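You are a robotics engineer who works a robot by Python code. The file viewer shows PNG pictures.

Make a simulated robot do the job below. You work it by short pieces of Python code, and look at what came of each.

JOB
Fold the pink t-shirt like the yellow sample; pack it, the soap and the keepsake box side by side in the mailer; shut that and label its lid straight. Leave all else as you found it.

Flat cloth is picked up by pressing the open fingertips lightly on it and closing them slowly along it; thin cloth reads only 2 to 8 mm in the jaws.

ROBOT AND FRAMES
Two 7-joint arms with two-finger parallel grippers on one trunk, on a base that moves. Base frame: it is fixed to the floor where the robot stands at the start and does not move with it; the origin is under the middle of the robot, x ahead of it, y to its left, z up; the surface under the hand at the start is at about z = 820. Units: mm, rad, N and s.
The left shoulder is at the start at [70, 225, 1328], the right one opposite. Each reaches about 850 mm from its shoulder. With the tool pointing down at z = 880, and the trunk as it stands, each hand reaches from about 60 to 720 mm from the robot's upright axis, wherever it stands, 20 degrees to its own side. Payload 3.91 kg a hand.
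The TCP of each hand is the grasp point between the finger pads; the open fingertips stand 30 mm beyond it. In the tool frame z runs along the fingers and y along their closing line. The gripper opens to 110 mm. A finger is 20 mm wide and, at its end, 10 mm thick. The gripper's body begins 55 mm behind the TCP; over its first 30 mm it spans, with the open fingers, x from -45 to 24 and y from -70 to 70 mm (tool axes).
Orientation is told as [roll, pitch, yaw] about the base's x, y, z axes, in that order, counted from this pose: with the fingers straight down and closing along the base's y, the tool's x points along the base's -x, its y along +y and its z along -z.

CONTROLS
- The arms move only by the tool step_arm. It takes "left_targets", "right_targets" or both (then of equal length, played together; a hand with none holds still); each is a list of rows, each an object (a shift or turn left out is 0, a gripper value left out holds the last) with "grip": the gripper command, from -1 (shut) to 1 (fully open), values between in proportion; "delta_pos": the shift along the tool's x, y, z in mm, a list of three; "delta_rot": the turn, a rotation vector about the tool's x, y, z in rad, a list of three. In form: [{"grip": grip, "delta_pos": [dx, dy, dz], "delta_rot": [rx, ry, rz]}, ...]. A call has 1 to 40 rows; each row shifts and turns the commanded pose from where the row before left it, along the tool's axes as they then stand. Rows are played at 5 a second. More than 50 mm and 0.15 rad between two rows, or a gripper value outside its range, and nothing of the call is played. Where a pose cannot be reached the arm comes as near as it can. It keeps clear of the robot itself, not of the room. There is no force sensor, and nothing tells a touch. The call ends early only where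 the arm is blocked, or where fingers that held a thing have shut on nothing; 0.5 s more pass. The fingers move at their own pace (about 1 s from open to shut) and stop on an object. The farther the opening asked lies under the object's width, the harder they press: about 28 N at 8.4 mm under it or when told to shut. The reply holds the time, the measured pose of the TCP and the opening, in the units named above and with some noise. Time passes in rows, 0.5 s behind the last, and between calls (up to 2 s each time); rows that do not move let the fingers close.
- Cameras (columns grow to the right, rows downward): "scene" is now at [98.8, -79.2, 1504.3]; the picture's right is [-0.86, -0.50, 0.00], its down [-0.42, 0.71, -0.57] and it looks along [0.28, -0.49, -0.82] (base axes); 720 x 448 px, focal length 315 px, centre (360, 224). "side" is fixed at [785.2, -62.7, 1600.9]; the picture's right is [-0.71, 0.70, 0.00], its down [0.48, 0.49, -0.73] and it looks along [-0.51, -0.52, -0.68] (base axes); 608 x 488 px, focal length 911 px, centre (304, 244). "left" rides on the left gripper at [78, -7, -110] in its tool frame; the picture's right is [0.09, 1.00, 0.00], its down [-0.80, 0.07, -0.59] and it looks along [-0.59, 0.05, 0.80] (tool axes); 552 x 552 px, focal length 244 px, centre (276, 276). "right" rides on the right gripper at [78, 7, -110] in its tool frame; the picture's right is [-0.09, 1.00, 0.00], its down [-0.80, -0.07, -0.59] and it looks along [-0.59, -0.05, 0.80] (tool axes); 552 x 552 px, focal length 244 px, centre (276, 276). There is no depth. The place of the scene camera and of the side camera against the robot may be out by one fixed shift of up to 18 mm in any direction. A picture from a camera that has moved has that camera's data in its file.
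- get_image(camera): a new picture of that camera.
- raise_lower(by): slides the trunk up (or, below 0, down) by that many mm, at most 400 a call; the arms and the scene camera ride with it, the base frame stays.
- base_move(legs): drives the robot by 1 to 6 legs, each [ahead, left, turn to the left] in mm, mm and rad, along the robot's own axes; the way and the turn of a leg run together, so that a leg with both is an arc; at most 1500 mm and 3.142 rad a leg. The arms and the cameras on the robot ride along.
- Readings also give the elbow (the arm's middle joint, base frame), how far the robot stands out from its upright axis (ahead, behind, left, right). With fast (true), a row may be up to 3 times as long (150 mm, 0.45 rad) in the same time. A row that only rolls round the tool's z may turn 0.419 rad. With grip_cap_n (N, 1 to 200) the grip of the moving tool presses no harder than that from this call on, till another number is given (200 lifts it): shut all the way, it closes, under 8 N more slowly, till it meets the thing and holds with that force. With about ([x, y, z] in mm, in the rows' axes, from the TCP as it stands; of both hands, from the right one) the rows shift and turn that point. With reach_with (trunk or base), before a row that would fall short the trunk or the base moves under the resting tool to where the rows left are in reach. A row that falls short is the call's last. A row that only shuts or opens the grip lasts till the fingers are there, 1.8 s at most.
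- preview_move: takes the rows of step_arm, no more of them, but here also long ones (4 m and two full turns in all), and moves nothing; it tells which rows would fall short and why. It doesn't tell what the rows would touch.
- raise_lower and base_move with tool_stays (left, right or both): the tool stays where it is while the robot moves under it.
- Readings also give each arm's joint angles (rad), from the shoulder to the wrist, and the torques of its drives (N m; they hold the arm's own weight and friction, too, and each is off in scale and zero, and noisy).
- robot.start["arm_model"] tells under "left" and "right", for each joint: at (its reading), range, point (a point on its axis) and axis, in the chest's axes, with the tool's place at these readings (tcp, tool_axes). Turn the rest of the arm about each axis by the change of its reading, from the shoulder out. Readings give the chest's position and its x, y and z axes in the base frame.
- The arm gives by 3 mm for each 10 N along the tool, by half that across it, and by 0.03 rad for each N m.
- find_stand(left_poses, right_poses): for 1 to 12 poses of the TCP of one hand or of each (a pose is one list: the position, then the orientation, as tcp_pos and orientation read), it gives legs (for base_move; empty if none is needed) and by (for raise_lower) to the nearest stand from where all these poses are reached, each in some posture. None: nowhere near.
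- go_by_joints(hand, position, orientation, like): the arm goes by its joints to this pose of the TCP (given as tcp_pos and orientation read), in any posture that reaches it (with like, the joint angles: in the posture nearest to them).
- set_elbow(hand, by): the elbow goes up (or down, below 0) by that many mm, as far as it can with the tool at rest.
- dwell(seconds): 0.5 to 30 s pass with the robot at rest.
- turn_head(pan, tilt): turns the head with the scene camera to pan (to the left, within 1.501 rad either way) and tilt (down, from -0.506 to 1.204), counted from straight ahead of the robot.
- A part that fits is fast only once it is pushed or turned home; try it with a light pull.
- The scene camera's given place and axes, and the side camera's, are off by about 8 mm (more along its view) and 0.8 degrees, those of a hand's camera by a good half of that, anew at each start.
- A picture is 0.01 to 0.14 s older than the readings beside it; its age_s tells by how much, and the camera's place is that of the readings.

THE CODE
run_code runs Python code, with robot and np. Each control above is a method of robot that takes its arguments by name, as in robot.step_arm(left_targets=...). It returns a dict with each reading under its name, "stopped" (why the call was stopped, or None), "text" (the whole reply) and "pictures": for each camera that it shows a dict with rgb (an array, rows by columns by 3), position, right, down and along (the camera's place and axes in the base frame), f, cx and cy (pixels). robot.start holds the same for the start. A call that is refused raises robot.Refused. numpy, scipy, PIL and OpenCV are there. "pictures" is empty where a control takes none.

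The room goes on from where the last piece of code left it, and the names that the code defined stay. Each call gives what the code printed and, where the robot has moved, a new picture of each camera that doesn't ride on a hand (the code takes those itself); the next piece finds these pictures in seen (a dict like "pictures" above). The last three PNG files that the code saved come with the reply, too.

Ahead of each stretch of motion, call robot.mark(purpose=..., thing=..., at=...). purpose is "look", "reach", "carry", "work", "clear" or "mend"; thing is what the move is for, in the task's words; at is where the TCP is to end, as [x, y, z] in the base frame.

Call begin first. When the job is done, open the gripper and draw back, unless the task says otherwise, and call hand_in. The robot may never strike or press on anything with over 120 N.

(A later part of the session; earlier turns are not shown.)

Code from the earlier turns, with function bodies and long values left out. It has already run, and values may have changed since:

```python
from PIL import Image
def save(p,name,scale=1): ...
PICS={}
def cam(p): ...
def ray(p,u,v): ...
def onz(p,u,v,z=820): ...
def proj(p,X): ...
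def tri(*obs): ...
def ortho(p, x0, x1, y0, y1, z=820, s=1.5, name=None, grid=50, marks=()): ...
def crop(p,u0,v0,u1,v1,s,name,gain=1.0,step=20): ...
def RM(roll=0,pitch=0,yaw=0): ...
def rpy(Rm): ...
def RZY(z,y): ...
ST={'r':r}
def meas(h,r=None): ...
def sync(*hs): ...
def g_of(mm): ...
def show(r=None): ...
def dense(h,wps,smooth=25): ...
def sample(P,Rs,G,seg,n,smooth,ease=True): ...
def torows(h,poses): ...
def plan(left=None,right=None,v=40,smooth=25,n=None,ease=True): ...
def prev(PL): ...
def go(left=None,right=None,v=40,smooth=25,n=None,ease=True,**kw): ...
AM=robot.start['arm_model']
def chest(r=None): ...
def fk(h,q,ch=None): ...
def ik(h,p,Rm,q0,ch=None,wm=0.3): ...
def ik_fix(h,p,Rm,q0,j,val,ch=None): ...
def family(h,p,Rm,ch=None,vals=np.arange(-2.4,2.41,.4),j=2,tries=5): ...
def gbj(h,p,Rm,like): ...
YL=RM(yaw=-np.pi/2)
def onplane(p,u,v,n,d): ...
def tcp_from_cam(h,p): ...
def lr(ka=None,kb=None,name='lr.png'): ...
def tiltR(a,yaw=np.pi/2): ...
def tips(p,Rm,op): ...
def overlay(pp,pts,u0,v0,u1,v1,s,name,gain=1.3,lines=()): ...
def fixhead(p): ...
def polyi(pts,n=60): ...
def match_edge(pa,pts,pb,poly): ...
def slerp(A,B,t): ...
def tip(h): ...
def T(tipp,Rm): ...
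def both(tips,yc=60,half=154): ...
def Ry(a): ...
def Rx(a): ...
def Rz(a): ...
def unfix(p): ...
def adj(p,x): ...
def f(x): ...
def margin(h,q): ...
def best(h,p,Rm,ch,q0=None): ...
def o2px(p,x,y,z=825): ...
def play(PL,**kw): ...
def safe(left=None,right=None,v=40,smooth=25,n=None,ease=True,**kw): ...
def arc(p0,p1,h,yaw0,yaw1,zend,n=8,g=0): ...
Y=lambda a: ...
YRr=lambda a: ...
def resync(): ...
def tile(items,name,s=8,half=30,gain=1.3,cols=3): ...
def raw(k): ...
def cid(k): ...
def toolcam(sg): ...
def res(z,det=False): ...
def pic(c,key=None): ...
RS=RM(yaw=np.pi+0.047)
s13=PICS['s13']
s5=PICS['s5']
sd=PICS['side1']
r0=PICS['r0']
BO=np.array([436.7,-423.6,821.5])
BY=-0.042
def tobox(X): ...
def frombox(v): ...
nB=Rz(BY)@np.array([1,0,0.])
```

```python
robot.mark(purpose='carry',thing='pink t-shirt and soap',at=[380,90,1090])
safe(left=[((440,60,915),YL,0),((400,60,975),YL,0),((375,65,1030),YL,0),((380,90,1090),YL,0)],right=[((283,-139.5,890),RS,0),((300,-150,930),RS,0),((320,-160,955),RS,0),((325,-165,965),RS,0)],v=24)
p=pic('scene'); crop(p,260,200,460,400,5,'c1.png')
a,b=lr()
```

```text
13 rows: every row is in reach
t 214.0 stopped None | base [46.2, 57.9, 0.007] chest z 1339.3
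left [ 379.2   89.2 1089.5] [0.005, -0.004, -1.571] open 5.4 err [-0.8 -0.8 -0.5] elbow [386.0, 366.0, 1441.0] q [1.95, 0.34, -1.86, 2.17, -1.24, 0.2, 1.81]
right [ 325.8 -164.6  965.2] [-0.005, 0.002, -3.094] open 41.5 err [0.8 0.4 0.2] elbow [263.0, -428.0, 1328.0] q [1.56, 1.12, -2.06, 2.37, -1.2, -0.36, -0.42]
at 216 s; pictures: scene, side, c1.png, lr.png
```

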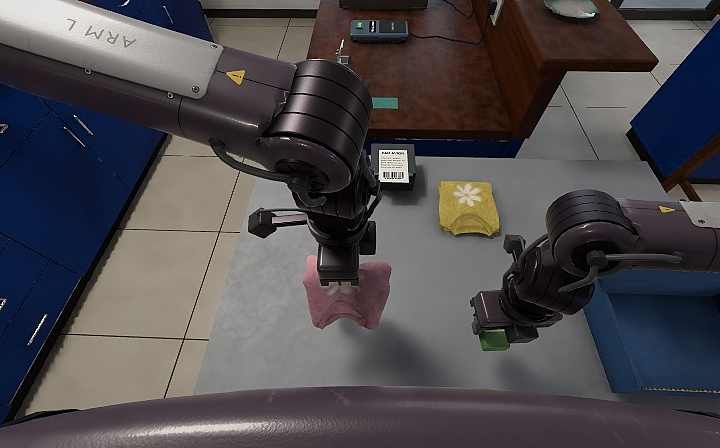

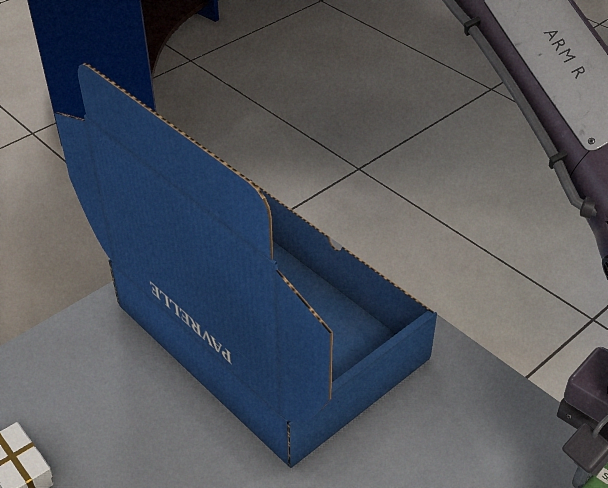

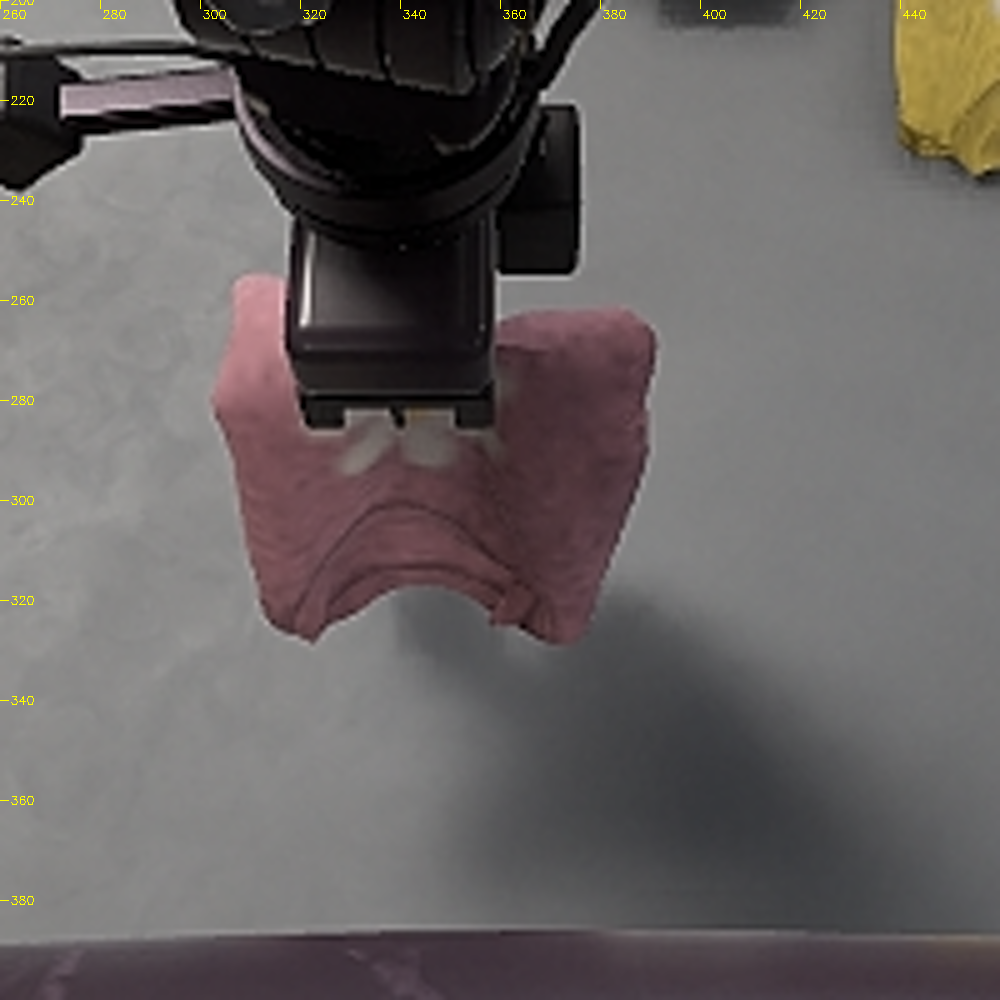

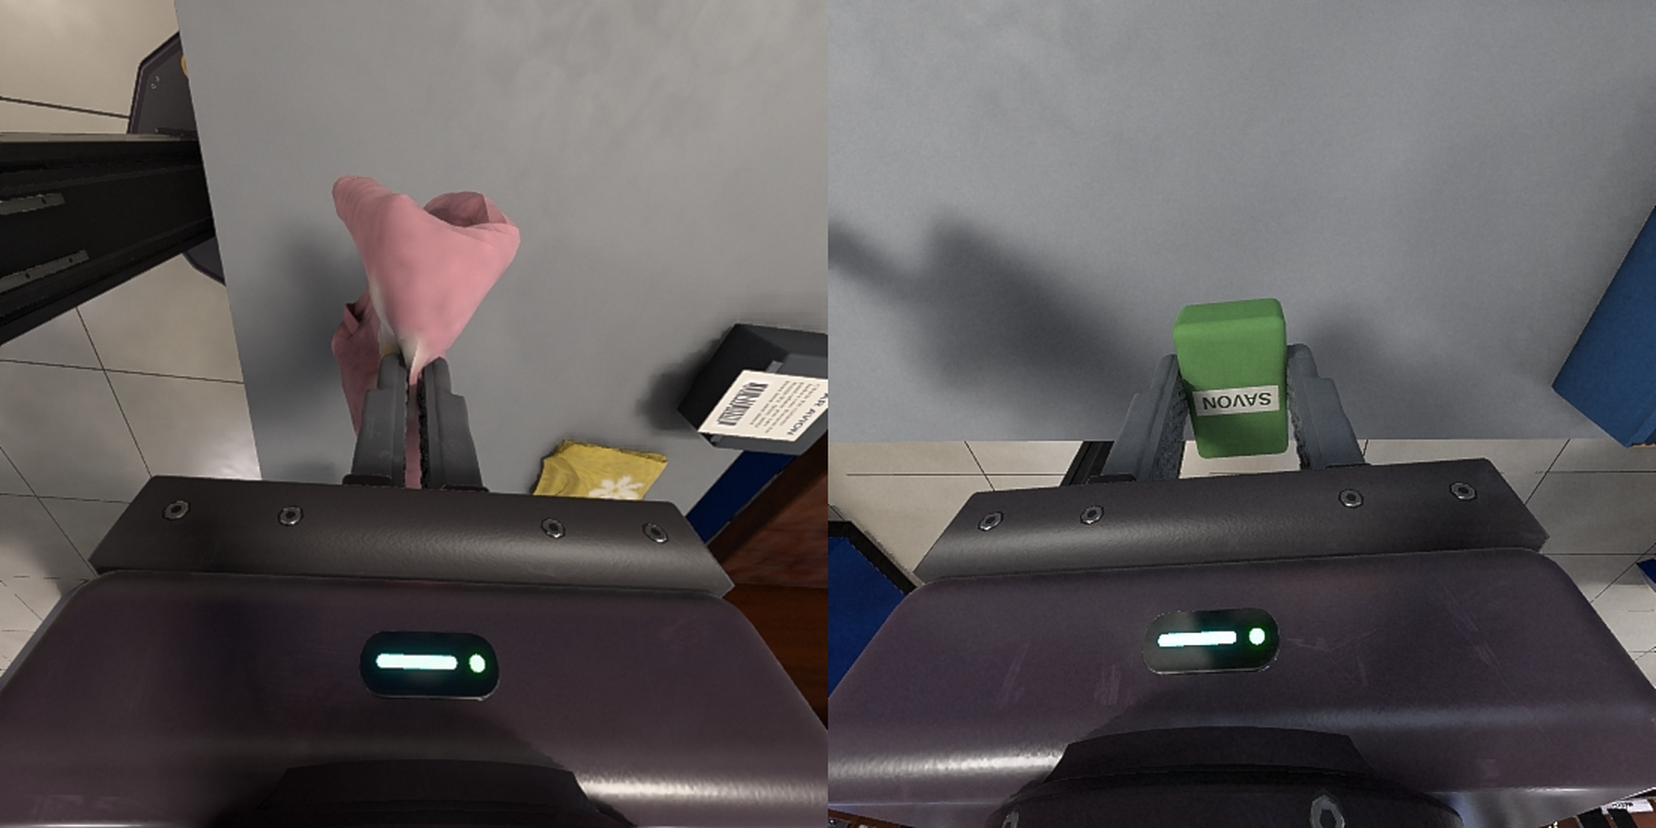

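```python
robot.mark(purpose='carry',thing='pink t-shirt and soap',at=[317,-458,1090])
r=robot.base_move(legs=[[-58,-120,0],[-6,-427,0]]); ST['r']=r; print(r['stopped'],r['stands out']); sync(); show()
p=pic('scene','s31'); crop(p,220,130,620,400,3,'c1.png',gain=1.5)
a,b=lr('l31','r31'); sd=pic('side','side2')
```

```text
None [410.0, 260.0, 370.0, 560.0]
t 220.7 stopped None | base [-19.9, -490.0, -0.008] chest z 1339.3
left [ 311.9 -461.5 1089.3] [0.004, 0.004, -1.583] open 5.4 err [0. 0. 0.] elbow [322.0, -186.0, 1441.0] q [1.95, 0.34, -1.86, 2.17, -1.24, 0.2, 1.81]
right [ 256.1 -714.3  964.5] [-0.005, 0.002, -3.107] open 41.5 err [0. 0. 0.] elbow [191.0, -976.0, 1328.0] q [1.56, 1.12, -2.06, 2.37, -1.2, -0.36, -0.43]
at 222 s; pictures: scene, side, c1.png, lr.png
```

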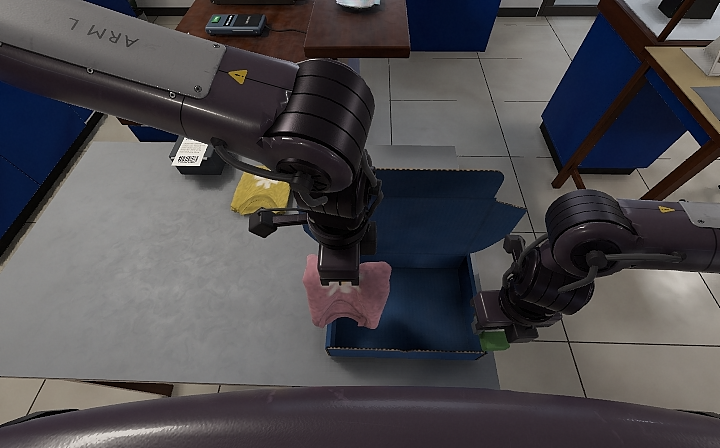

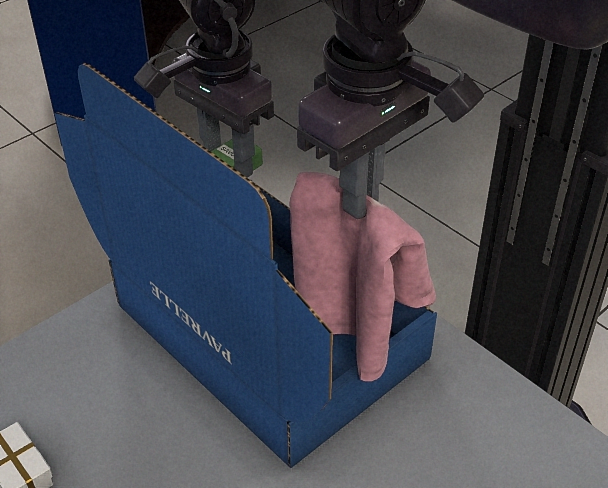

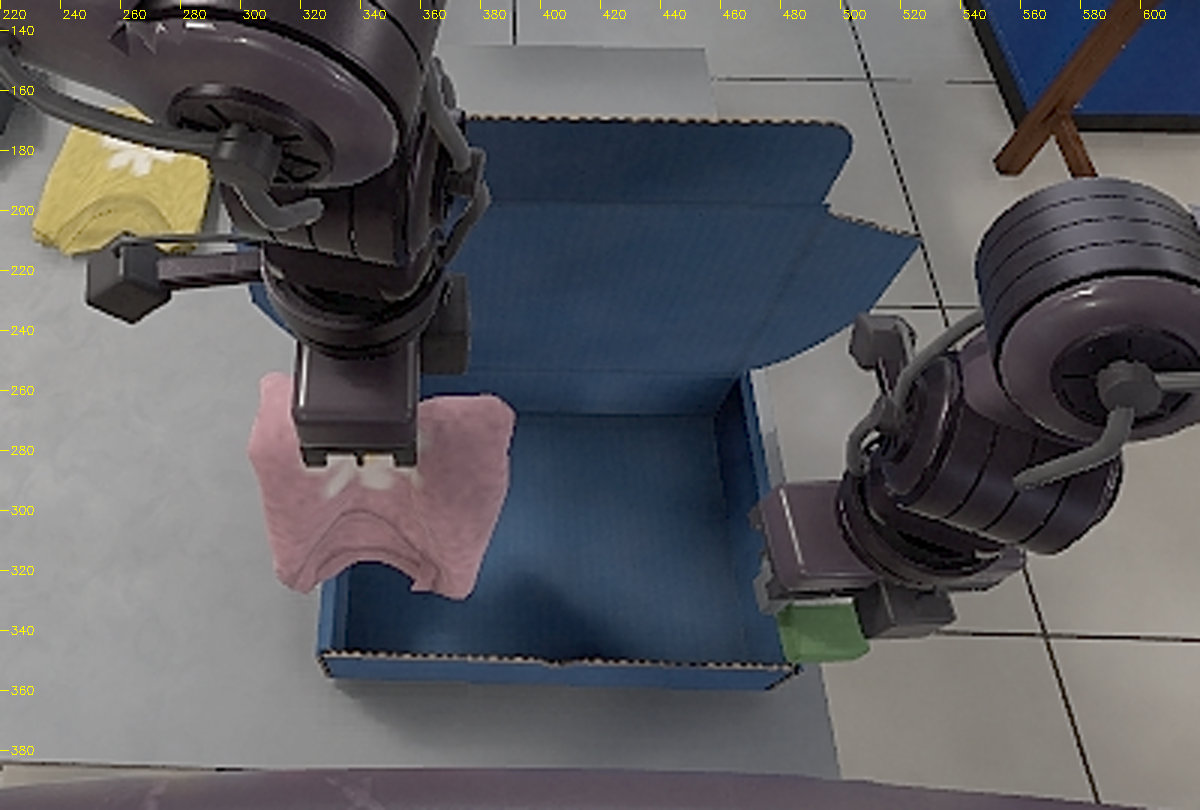

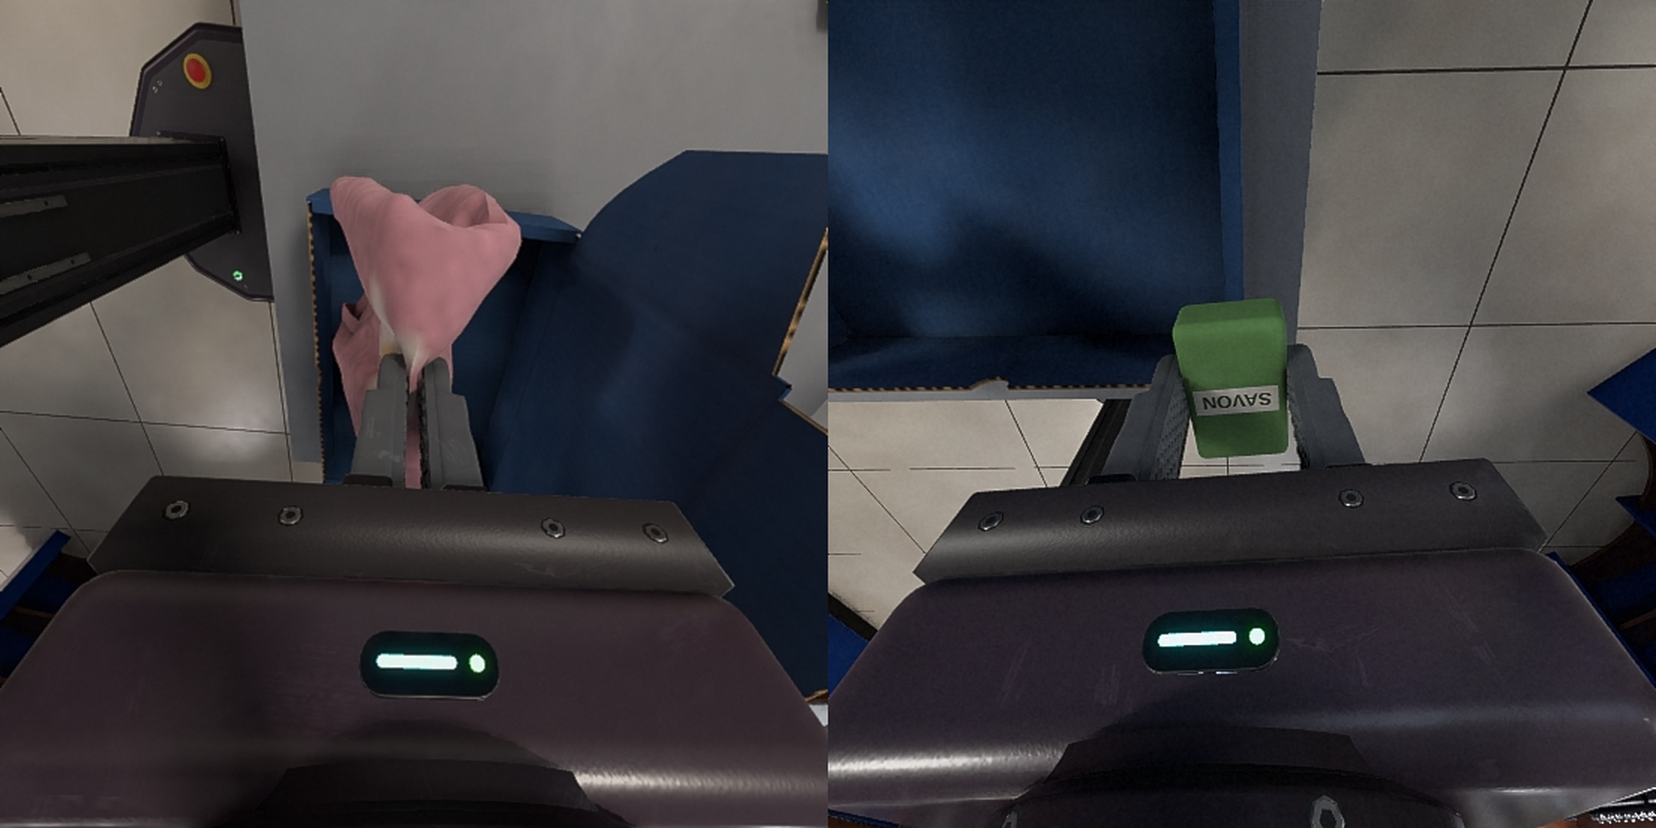

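```python
s31,l31,r31=PICS['s31'],PICS['l31'],PICS['r31']
def bright(im,g=1.8): return (255*(im/255.)**(1/g)).astype(np.uint8)
def orthob(p,*a,g=1.8,**k):
    q=dict(p); q['rgb']=bright(np.asarray(p['rgb']),g); return ortho(q,*a,**k)
i1=orthob(s31,210,460,-740,-400,895.5,2.2,None,grid=20);i2=orthob(PICS['r0'],210,460,-740,-400,895.5,2.2,None,grid=20)
i3=orthob(r31,210,460,-740,-400,895.5,2.2,None,grid=20);i4=orthob(l31,210,460,-740,-400,895.5,2.2,None,grid=20)
Image.fromarray(np.vstack([np.hstack([i1,i2]),np.hstack([i3,i4])])).save('o1.png')
print(tri((s31,304,322),(PICS['side2'],435,303)),tri((s31,378,328),(PICS['side2'],335,335)))
```

```text
(array([ 269.97, -388.3 ,  957.21]), [5.71373746883386, 5.7137374688339095]) (array([ 286.03, -514.38,  823.57]), [4.691276894936242, 4.6912768949363155])
at 222 s; pictures: o1.png
```

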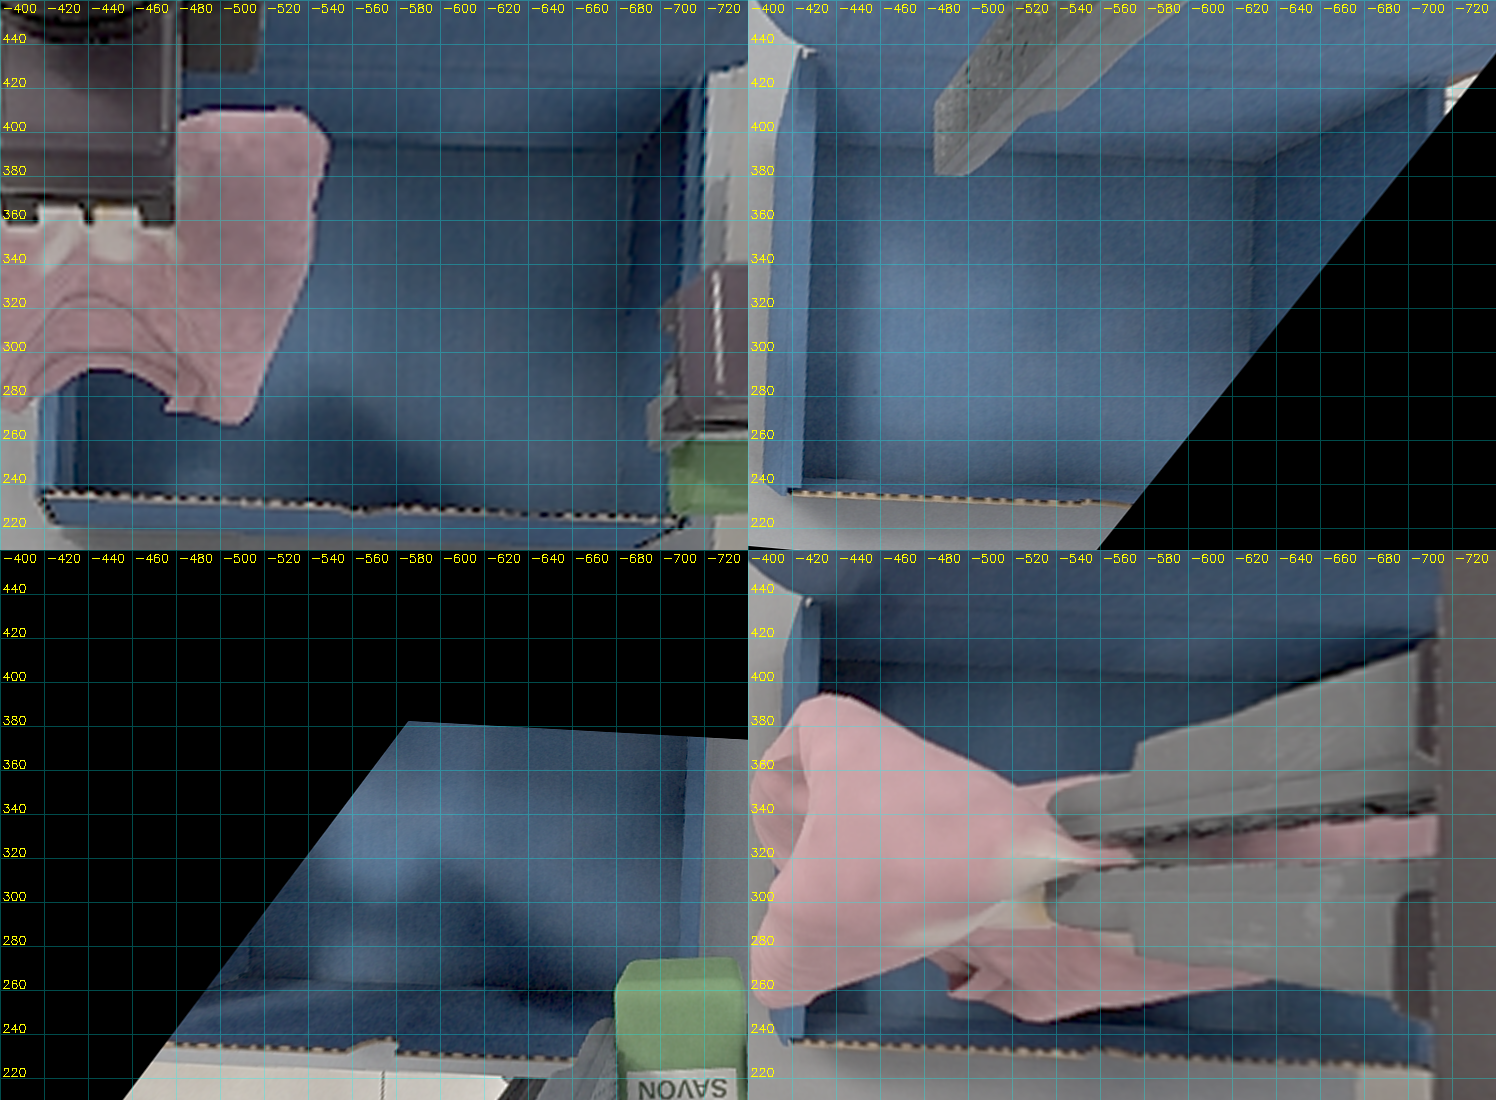

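```python
import inspect
show()
```

```text
t 220.7 stopped None | base [-19.9, -490.0, -0.008] chest z 1339.3
left [ 311.9 -461.5 1089.3] [0.004, 0.004, -1.583] open 5.4 err [0. 0. 0.] elbow [322.0, -186.0, 1441.0] q [1.95, 0.34, -1.86, 2.17, -1.24, 0.2, 1.81]
right [ 256.1 -714.3  964.5] [-0.005, 0.002, -3.107] open 41.5 err [0. 0. 0.] elbow [191.0, -976.0, 1328.0] q [1.56, 1.12, -2.06, 2.37, -1.2, -0.36, -0.43]
at 222 s; pictures: none, as the robot has not moved
```

```python
ps=pic('scene','s_a'); pd=pic('side','d_a'); pl=pic('left','l_a'); pr=pic('right','r_a')
crop(ps,0,0,720,448,2,'a.png',1.2,step=40)
crop(pd,0,0,608,488,2,'b.png',1.2,step=40)
Image.fromarray(np.hstack([crop(pl,0,0,552,552,1.5,None,1.2,step=40),crop(pr,0,0,552,552,1.5,None,1.2,step=40)])).save('c.png')
print(ps['position'],pd['position'])
```

```text
[ 113.71 -486.86 1511.72] [ 780.1   -60.98 1594.74]
at 222 s; pictures: a.png, b.png, c.png
```

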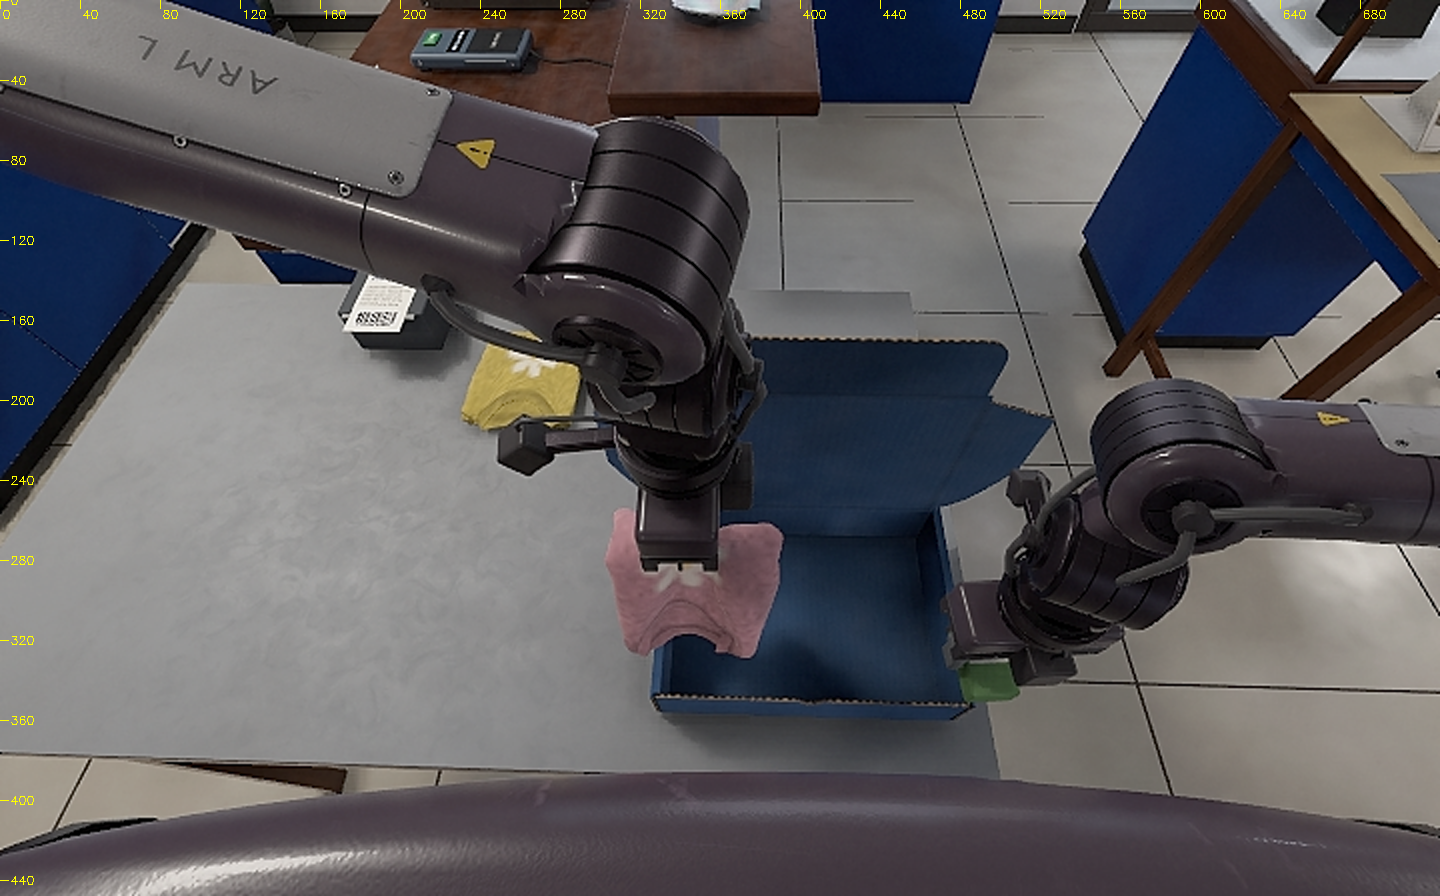

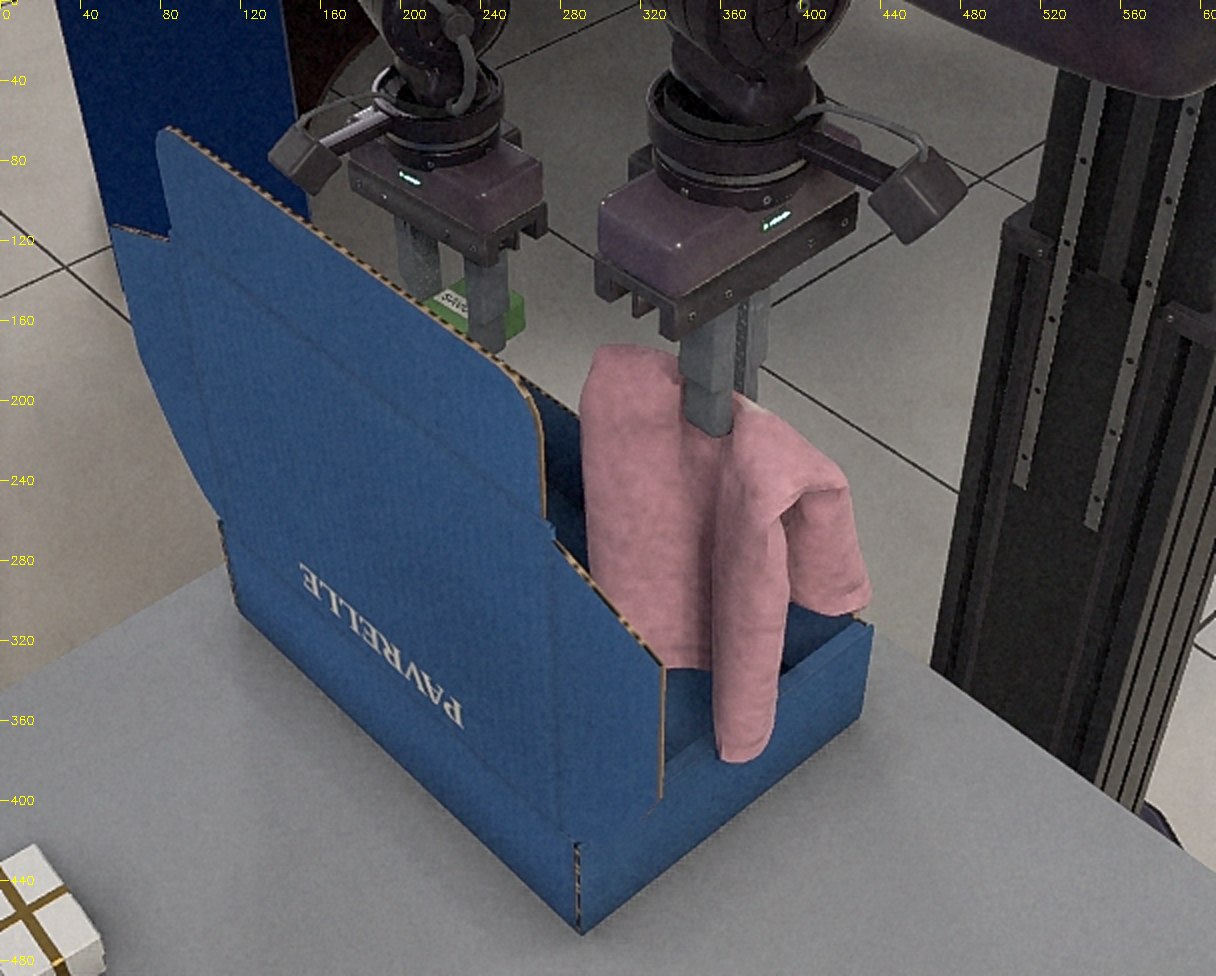

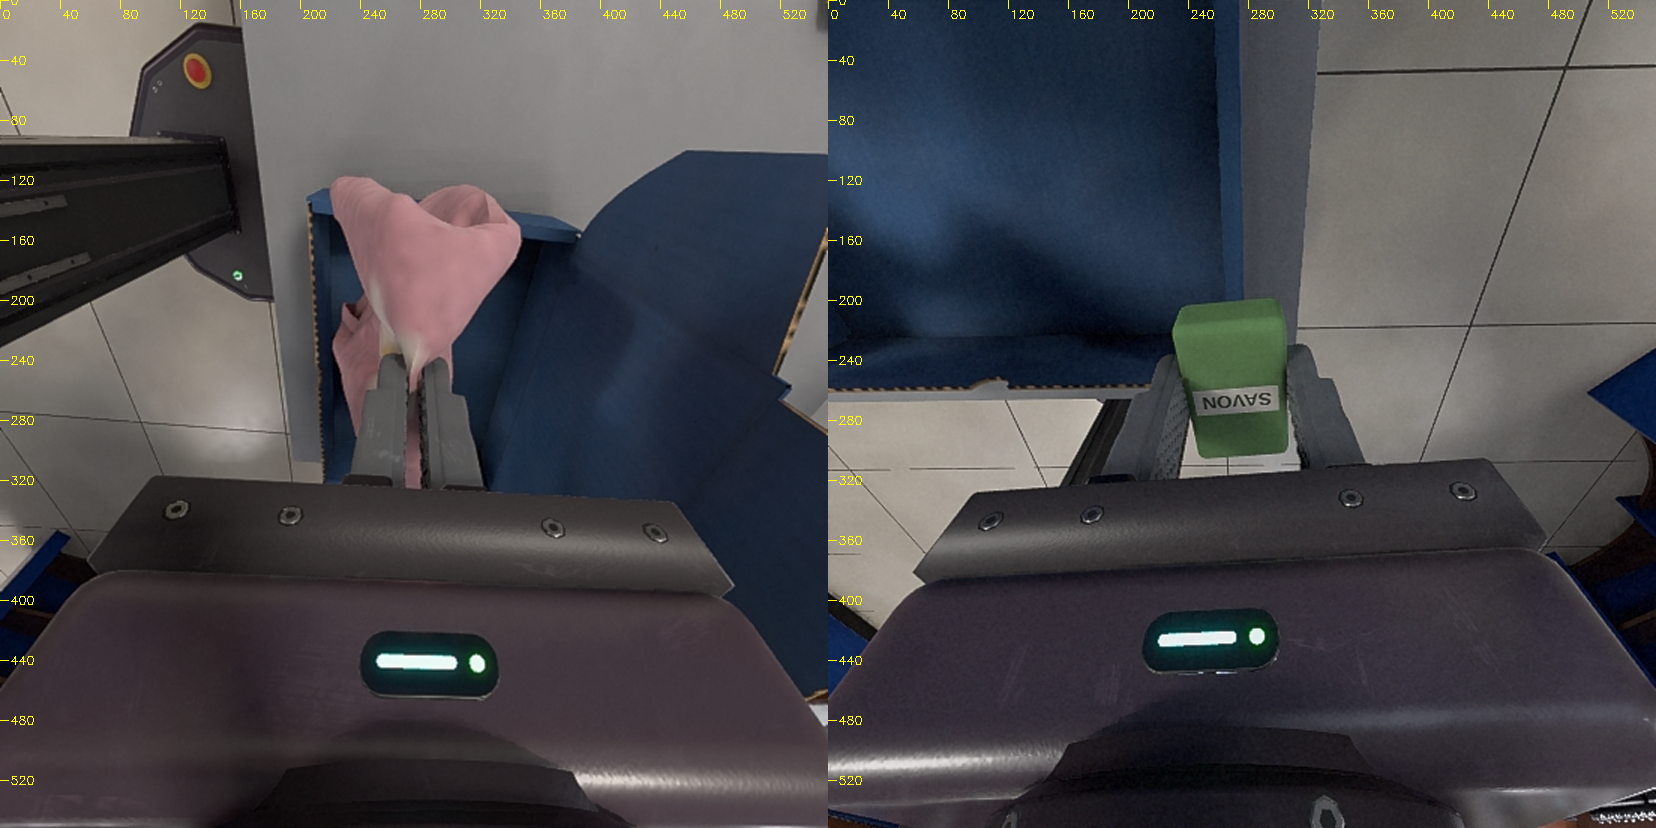

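```python
a=crop(ps,240,190,420,340,6,None,1.3,step=10)
b=crop(pd,280,40,500,400,3,None,1.2,step=20)
Image.fromarray(a).save('a.png'); Image.fromarray(b).save('b.png')
crop(pl,190,100,400,340,4,'c.png',1.2,step=20)
pL,RL=meas('left')
for X in [(78,-7,-110),(100,-7,-110),(110,-7,-130)]:
    W=pL+RL@np.array(X); print(X,proj(ps,W),proj(pd,W))
```

```text
(78, -7, -110) [273.   231.05] [450.07 110.61]
(100, -7, -110) [254.14 231.13] [473.37 123.06]
(110, -7, -130) [239.9  221.88] [488.09 105.99]
at 222 s; pictures: a.png, b.png, c.png
```

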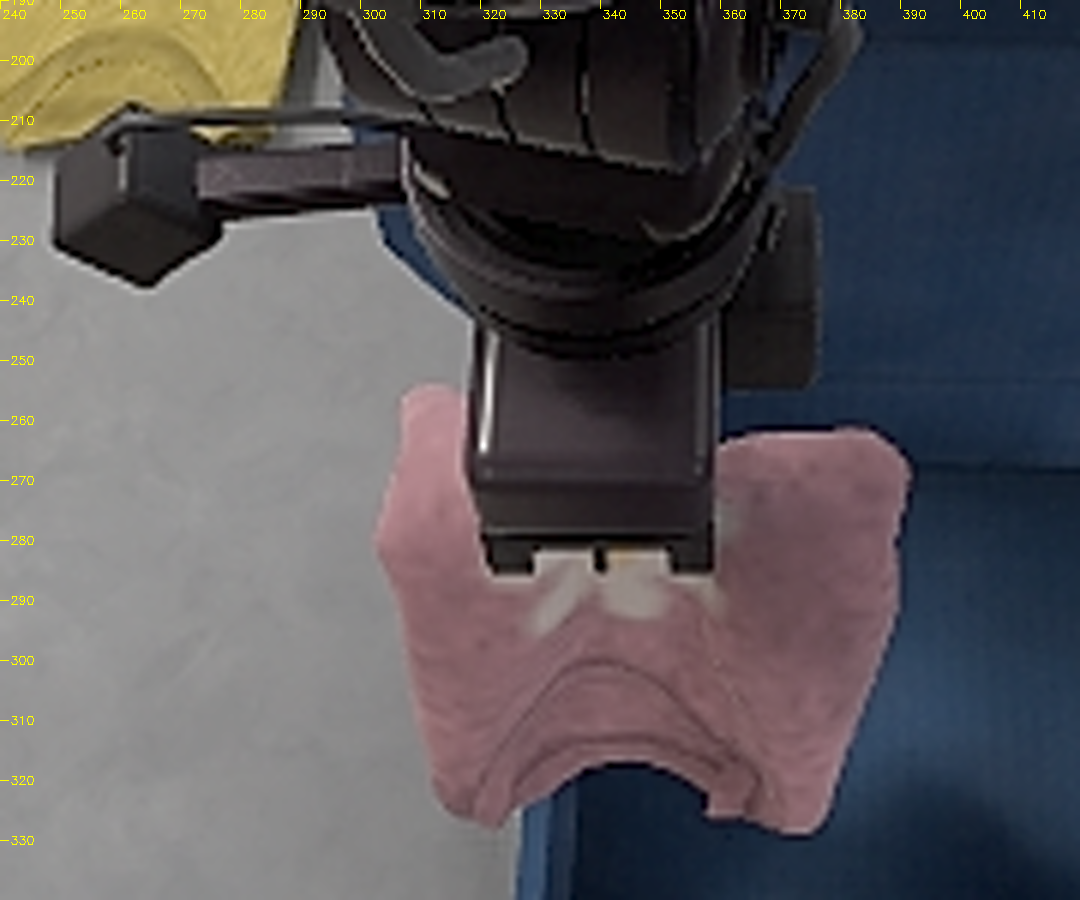

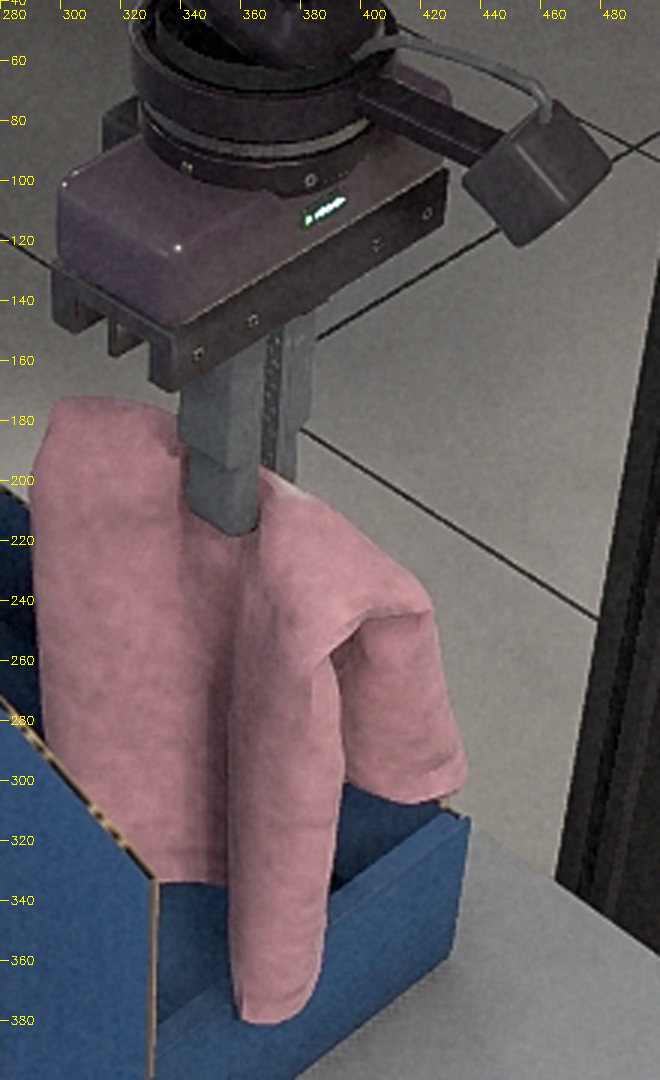

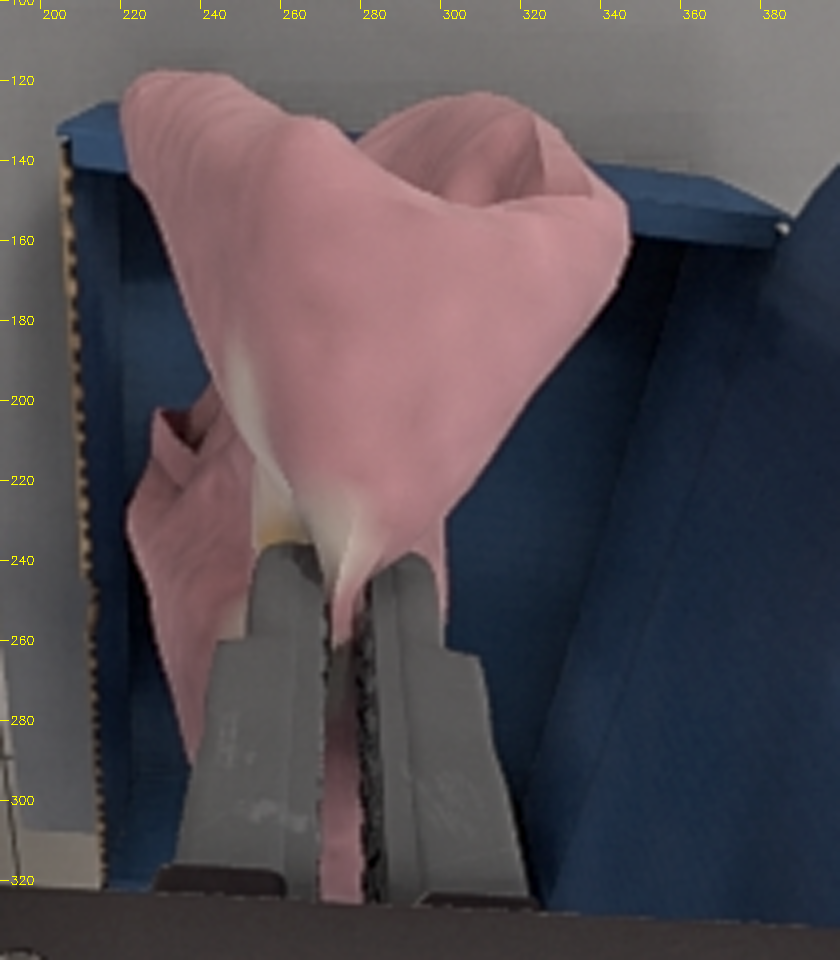

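```python
print('collar +y',tri((ps,313,324),(pd,434,302),(pl,223,121)))
print('hem +y',tri((pd,372,379),(pl,310,124)))
print('collar -y',tri((ps,375,328),(pl,223,230)))
print('fold -y',tri((ps,386,263),(pd,299,174)))
print('fold +y a',tri((ps,303,280),(pd,422,242),(pl,268,130)))
print('fold +y b',tri((ps,311,255),(pd,383,262),(pl,345,158)))
print('hem bottom',[onplane(pd,u,v,(1,0,0),325) for u,v in [(335,334),(355,335),(296,290)]])
```

```text
collar +y (array([ 265.1 , -399.48,  948.63]), [1.136788897117546, 0.7113468877306051, 1.493742443325512])
hem +y (array([ 346.23, -402.32,  897.58]), [0.8924985132492307, 0.8924985132493966])
collar -y (array([ 257.59, -507.05,  942.79]), [1.0424252525646167, 1.042425252564771])
fold -y (array([ 325.  , -524.39, 1068.39]), [0.6790076520275456, 0.6790076520275221])
fold +y a (array([ 304.23, -394.8 , 1056.04]), [0.46419892182093225, 0.35289775211501984, 0.6823906588395044])
fold +y b (array([ 346.18, -403.87, 1055.57]), [0.9681684839432668, 1.1177728739476993, 0.554878334209989])
hem bottom [array([ 325.  , -473.04,  888.59]), array([ 325.  , -446.27,  909.05]), array([ 325.  , -529.96,  911.15])]
at 222 s; pictures: none, as the robot has not moved
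```

```python
BY=-0.042
def RL_(pitch=0.0,tilt=0.0,yaw=-np.pi+BY):
    # pitch>0: wrist toward robot (fingers point +x); tilt>0: wrist toward -y (fingers point +y)
    return Rz(BY)@Rx(tilt)@Ry(-pitch)@Rz(-BY)@RM(yaw=yaw)
print(RL_(0.1,0.3)[:,2], RL_(0.1,0.3)[:,0])
def xc(y): return 335.8+0.042*(y+419)
R1=RL_(0.06,0.0); R2=RL_(0.08,0.15); R3=RL_(0.08,0.3)
wl=[((315,-485,1108),RM(yaw=-2.3),None),
    (T((xc(-500)-5,-500,1045),R1),R1,None),
    (T((xc(-503)-5,-503,995),R1),R1,None),
    (T((xc(-570)-5,-570,935),R2),R2,None),
    (T((xc(-640)-4,-640,872),R3),R3,None),
    (T((xc(-668)-4,-668,846),R3),R3,None)]
q=np.array(ST['r']['left_joint angles'])
for w in wl:
    q,e=ik_fix('left',np.array(w[0]),w[1],q,2,-1.86); pts=fk('left',q)[2]
    print(np.round(w[0]),np.round(q,2),round(e,1),'elbow',np.round(pts[3]),'wrist',np.round(pts[5]),'cam',np.round(np.array(w[0])+w[1]@[103,-7,-120]))
wr=[((250,-800,985),None,None),((245,-890,1000),None,None)]
PL=plan(left=wl); prev(PL)
PL=plan(right=wr); prev(PL)
```

```text
[ 0.11  0.29 -0.95] [ 0.99 -0.07  0.1 ]
[ 315 -485 1108] [ 2.02  0.25 -1.86  2.1  -1.2   0.29  1.12] 0.0 elbow [ 320. -210. 1462.] wrist [ 315. -485. 1298.] cam [ 378. -404. 1228.]
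[ 326. -500. 1075.] [ 1.89  0.19 -1.86  2.03 -1.24  0.13  0.22] 0.0 elbow [ 336. -228. 1428.] wrist [ 314. -499. 1265.] cam [ 421. -497. 1201.]
[ 325. -503. 1025.] [ 1.7   0.18 -1.86  1.96 -1.29 -0.04  0.16] 0.0 elbow [ 348. -231. 1372.] wrist [ 314. -502. 1215.] cam [ 421. -500. 1151.]
[ 322. -574.  965.] [ 1.47 -0.19 -1.86  1.52 -1.46 -0.15  0.12] 0.0 elbow [ 339. -342. 1304.] wrist [ 306. -602. 1152.] cam [ 414. -590. 1092.]
[ 320. -649.  901.] [ 1.22 -0.4  -1.86  1.09 -1.46 -0.32 -0.07] 31.6 elbow [ 300. -400. 1241.] wrist [ 301. -662. 1088.] cam [ 411. -684. 1025.]
[ 319. -677.  875.] [ 1.14 -0.4  -1.86  1.03 -1.36 -0.4  -0.15] 48.8 elbow [ 291. -400. 1222.] wrist [ 296. -667. 1064.] cam [ 410. -712.  999.]
23 rows: left hand would fall short: row 20, 21, 22, 23 (row 20: the arm would meet the robot's body; short by 36.0 mm and 0.052 rad; no clear posture reaches the last pose from here; it does with the base 0.0 mm ahead and -200.0 to the left; with reach_with the robot looks for a place from which the rows are in reach)
6 rows: every row is in reach
at 222 s; pictures: scene, side
```

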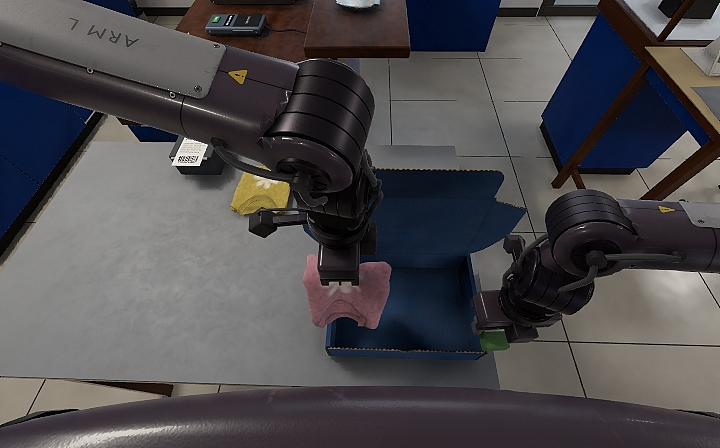

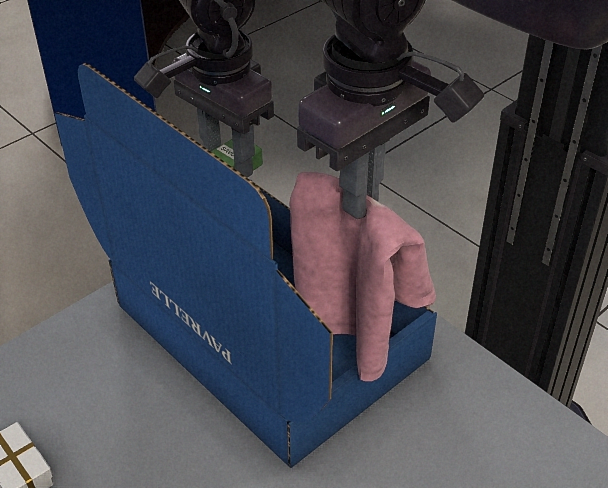

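```python
print(ST['r']['text'])
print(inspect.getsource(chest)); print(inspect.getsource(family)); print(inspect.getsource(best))
for h in AM: print(h,np.round(AM[h]['range'],2).tolist()); print(np.round(AM[h]['point']).tolist(),AM[h]['tcp'])
# draw lines for mast guess
ln=[]
for x in (20,60,100):
    for y in (-490-45,-490+45):
        ln.append([(x,y,z) for z in (400,800,1100)])
a=overlay(pd,[],420,0,608,440,2,None,1.6,lines=ln)
b=overlay(pl,[],0,0,220,220,4,None,1.6,lines=ln)
Image.fromarray(np.hstack([a,b])).save('a.png')
```

```text
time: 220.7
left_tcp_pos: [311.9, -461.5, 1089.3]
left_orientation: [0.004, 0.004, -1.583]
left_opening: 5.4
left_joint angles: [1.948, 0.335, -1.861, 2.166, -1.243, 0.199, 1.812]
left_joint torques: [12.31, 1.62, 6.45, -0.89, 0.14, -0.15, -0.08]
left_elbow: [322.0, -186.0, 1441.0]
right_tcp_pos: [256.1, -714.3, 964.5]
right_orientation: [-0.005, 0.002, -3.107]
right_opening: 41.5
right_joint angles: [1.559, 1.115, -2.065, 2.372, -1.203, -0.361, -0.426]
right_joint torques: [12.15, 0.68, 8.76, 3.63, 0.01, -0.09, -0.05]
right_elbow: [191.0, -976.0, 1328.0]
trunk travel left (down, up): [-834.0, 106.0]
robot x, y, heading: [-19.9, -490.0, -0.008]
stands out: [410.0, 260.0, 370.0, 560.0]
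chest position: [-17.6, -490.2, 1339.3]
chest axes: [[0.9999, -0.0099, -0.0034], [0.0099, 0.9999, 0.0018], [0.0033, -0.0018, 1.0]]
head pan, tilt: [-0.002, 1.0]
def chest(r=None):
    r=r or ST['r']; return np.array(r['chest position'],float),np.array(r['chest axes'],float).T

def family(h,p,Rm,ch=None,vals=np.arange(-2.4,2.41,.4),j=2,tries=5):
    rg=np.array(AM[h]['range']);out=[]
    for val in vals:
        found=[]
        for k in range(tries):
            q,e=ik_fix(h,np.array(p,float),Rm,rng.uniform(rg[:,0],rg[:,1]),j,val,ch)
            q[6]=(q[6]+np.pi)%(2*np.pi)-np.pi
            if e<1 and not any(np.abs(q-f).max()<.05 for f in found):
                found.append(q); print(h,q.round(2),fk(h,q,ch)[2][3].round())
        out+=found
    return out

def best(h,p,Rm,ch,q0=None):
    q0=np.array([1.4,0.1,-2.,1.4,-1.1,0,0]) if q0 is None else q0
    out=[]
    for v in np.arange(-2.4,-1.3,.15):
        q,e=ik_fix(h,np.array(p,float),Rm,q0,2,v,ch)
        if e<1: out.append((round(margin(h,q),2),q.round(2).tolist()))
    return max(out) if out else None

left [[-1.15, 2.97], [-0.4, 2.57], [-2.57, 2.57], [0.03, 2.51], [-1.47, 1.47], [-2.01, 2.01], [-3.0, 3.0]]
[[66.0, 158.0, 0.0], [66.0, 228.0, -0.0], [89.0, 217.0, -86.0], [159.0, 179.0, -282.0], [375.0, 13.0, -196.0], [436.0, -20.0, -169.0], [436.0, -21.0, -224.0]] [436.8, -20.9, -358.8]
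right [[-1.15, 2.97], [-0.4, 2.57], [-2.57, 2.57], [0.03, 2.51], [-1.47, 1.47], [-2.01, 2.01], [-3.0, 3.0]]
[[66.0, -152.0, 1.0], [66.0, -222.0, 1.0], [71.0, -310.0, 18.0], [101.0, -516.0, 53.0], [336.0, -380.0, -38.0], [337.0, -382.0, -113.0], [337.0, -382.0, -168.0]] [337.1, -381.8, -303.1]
at 222 s; pictures: a.png
```

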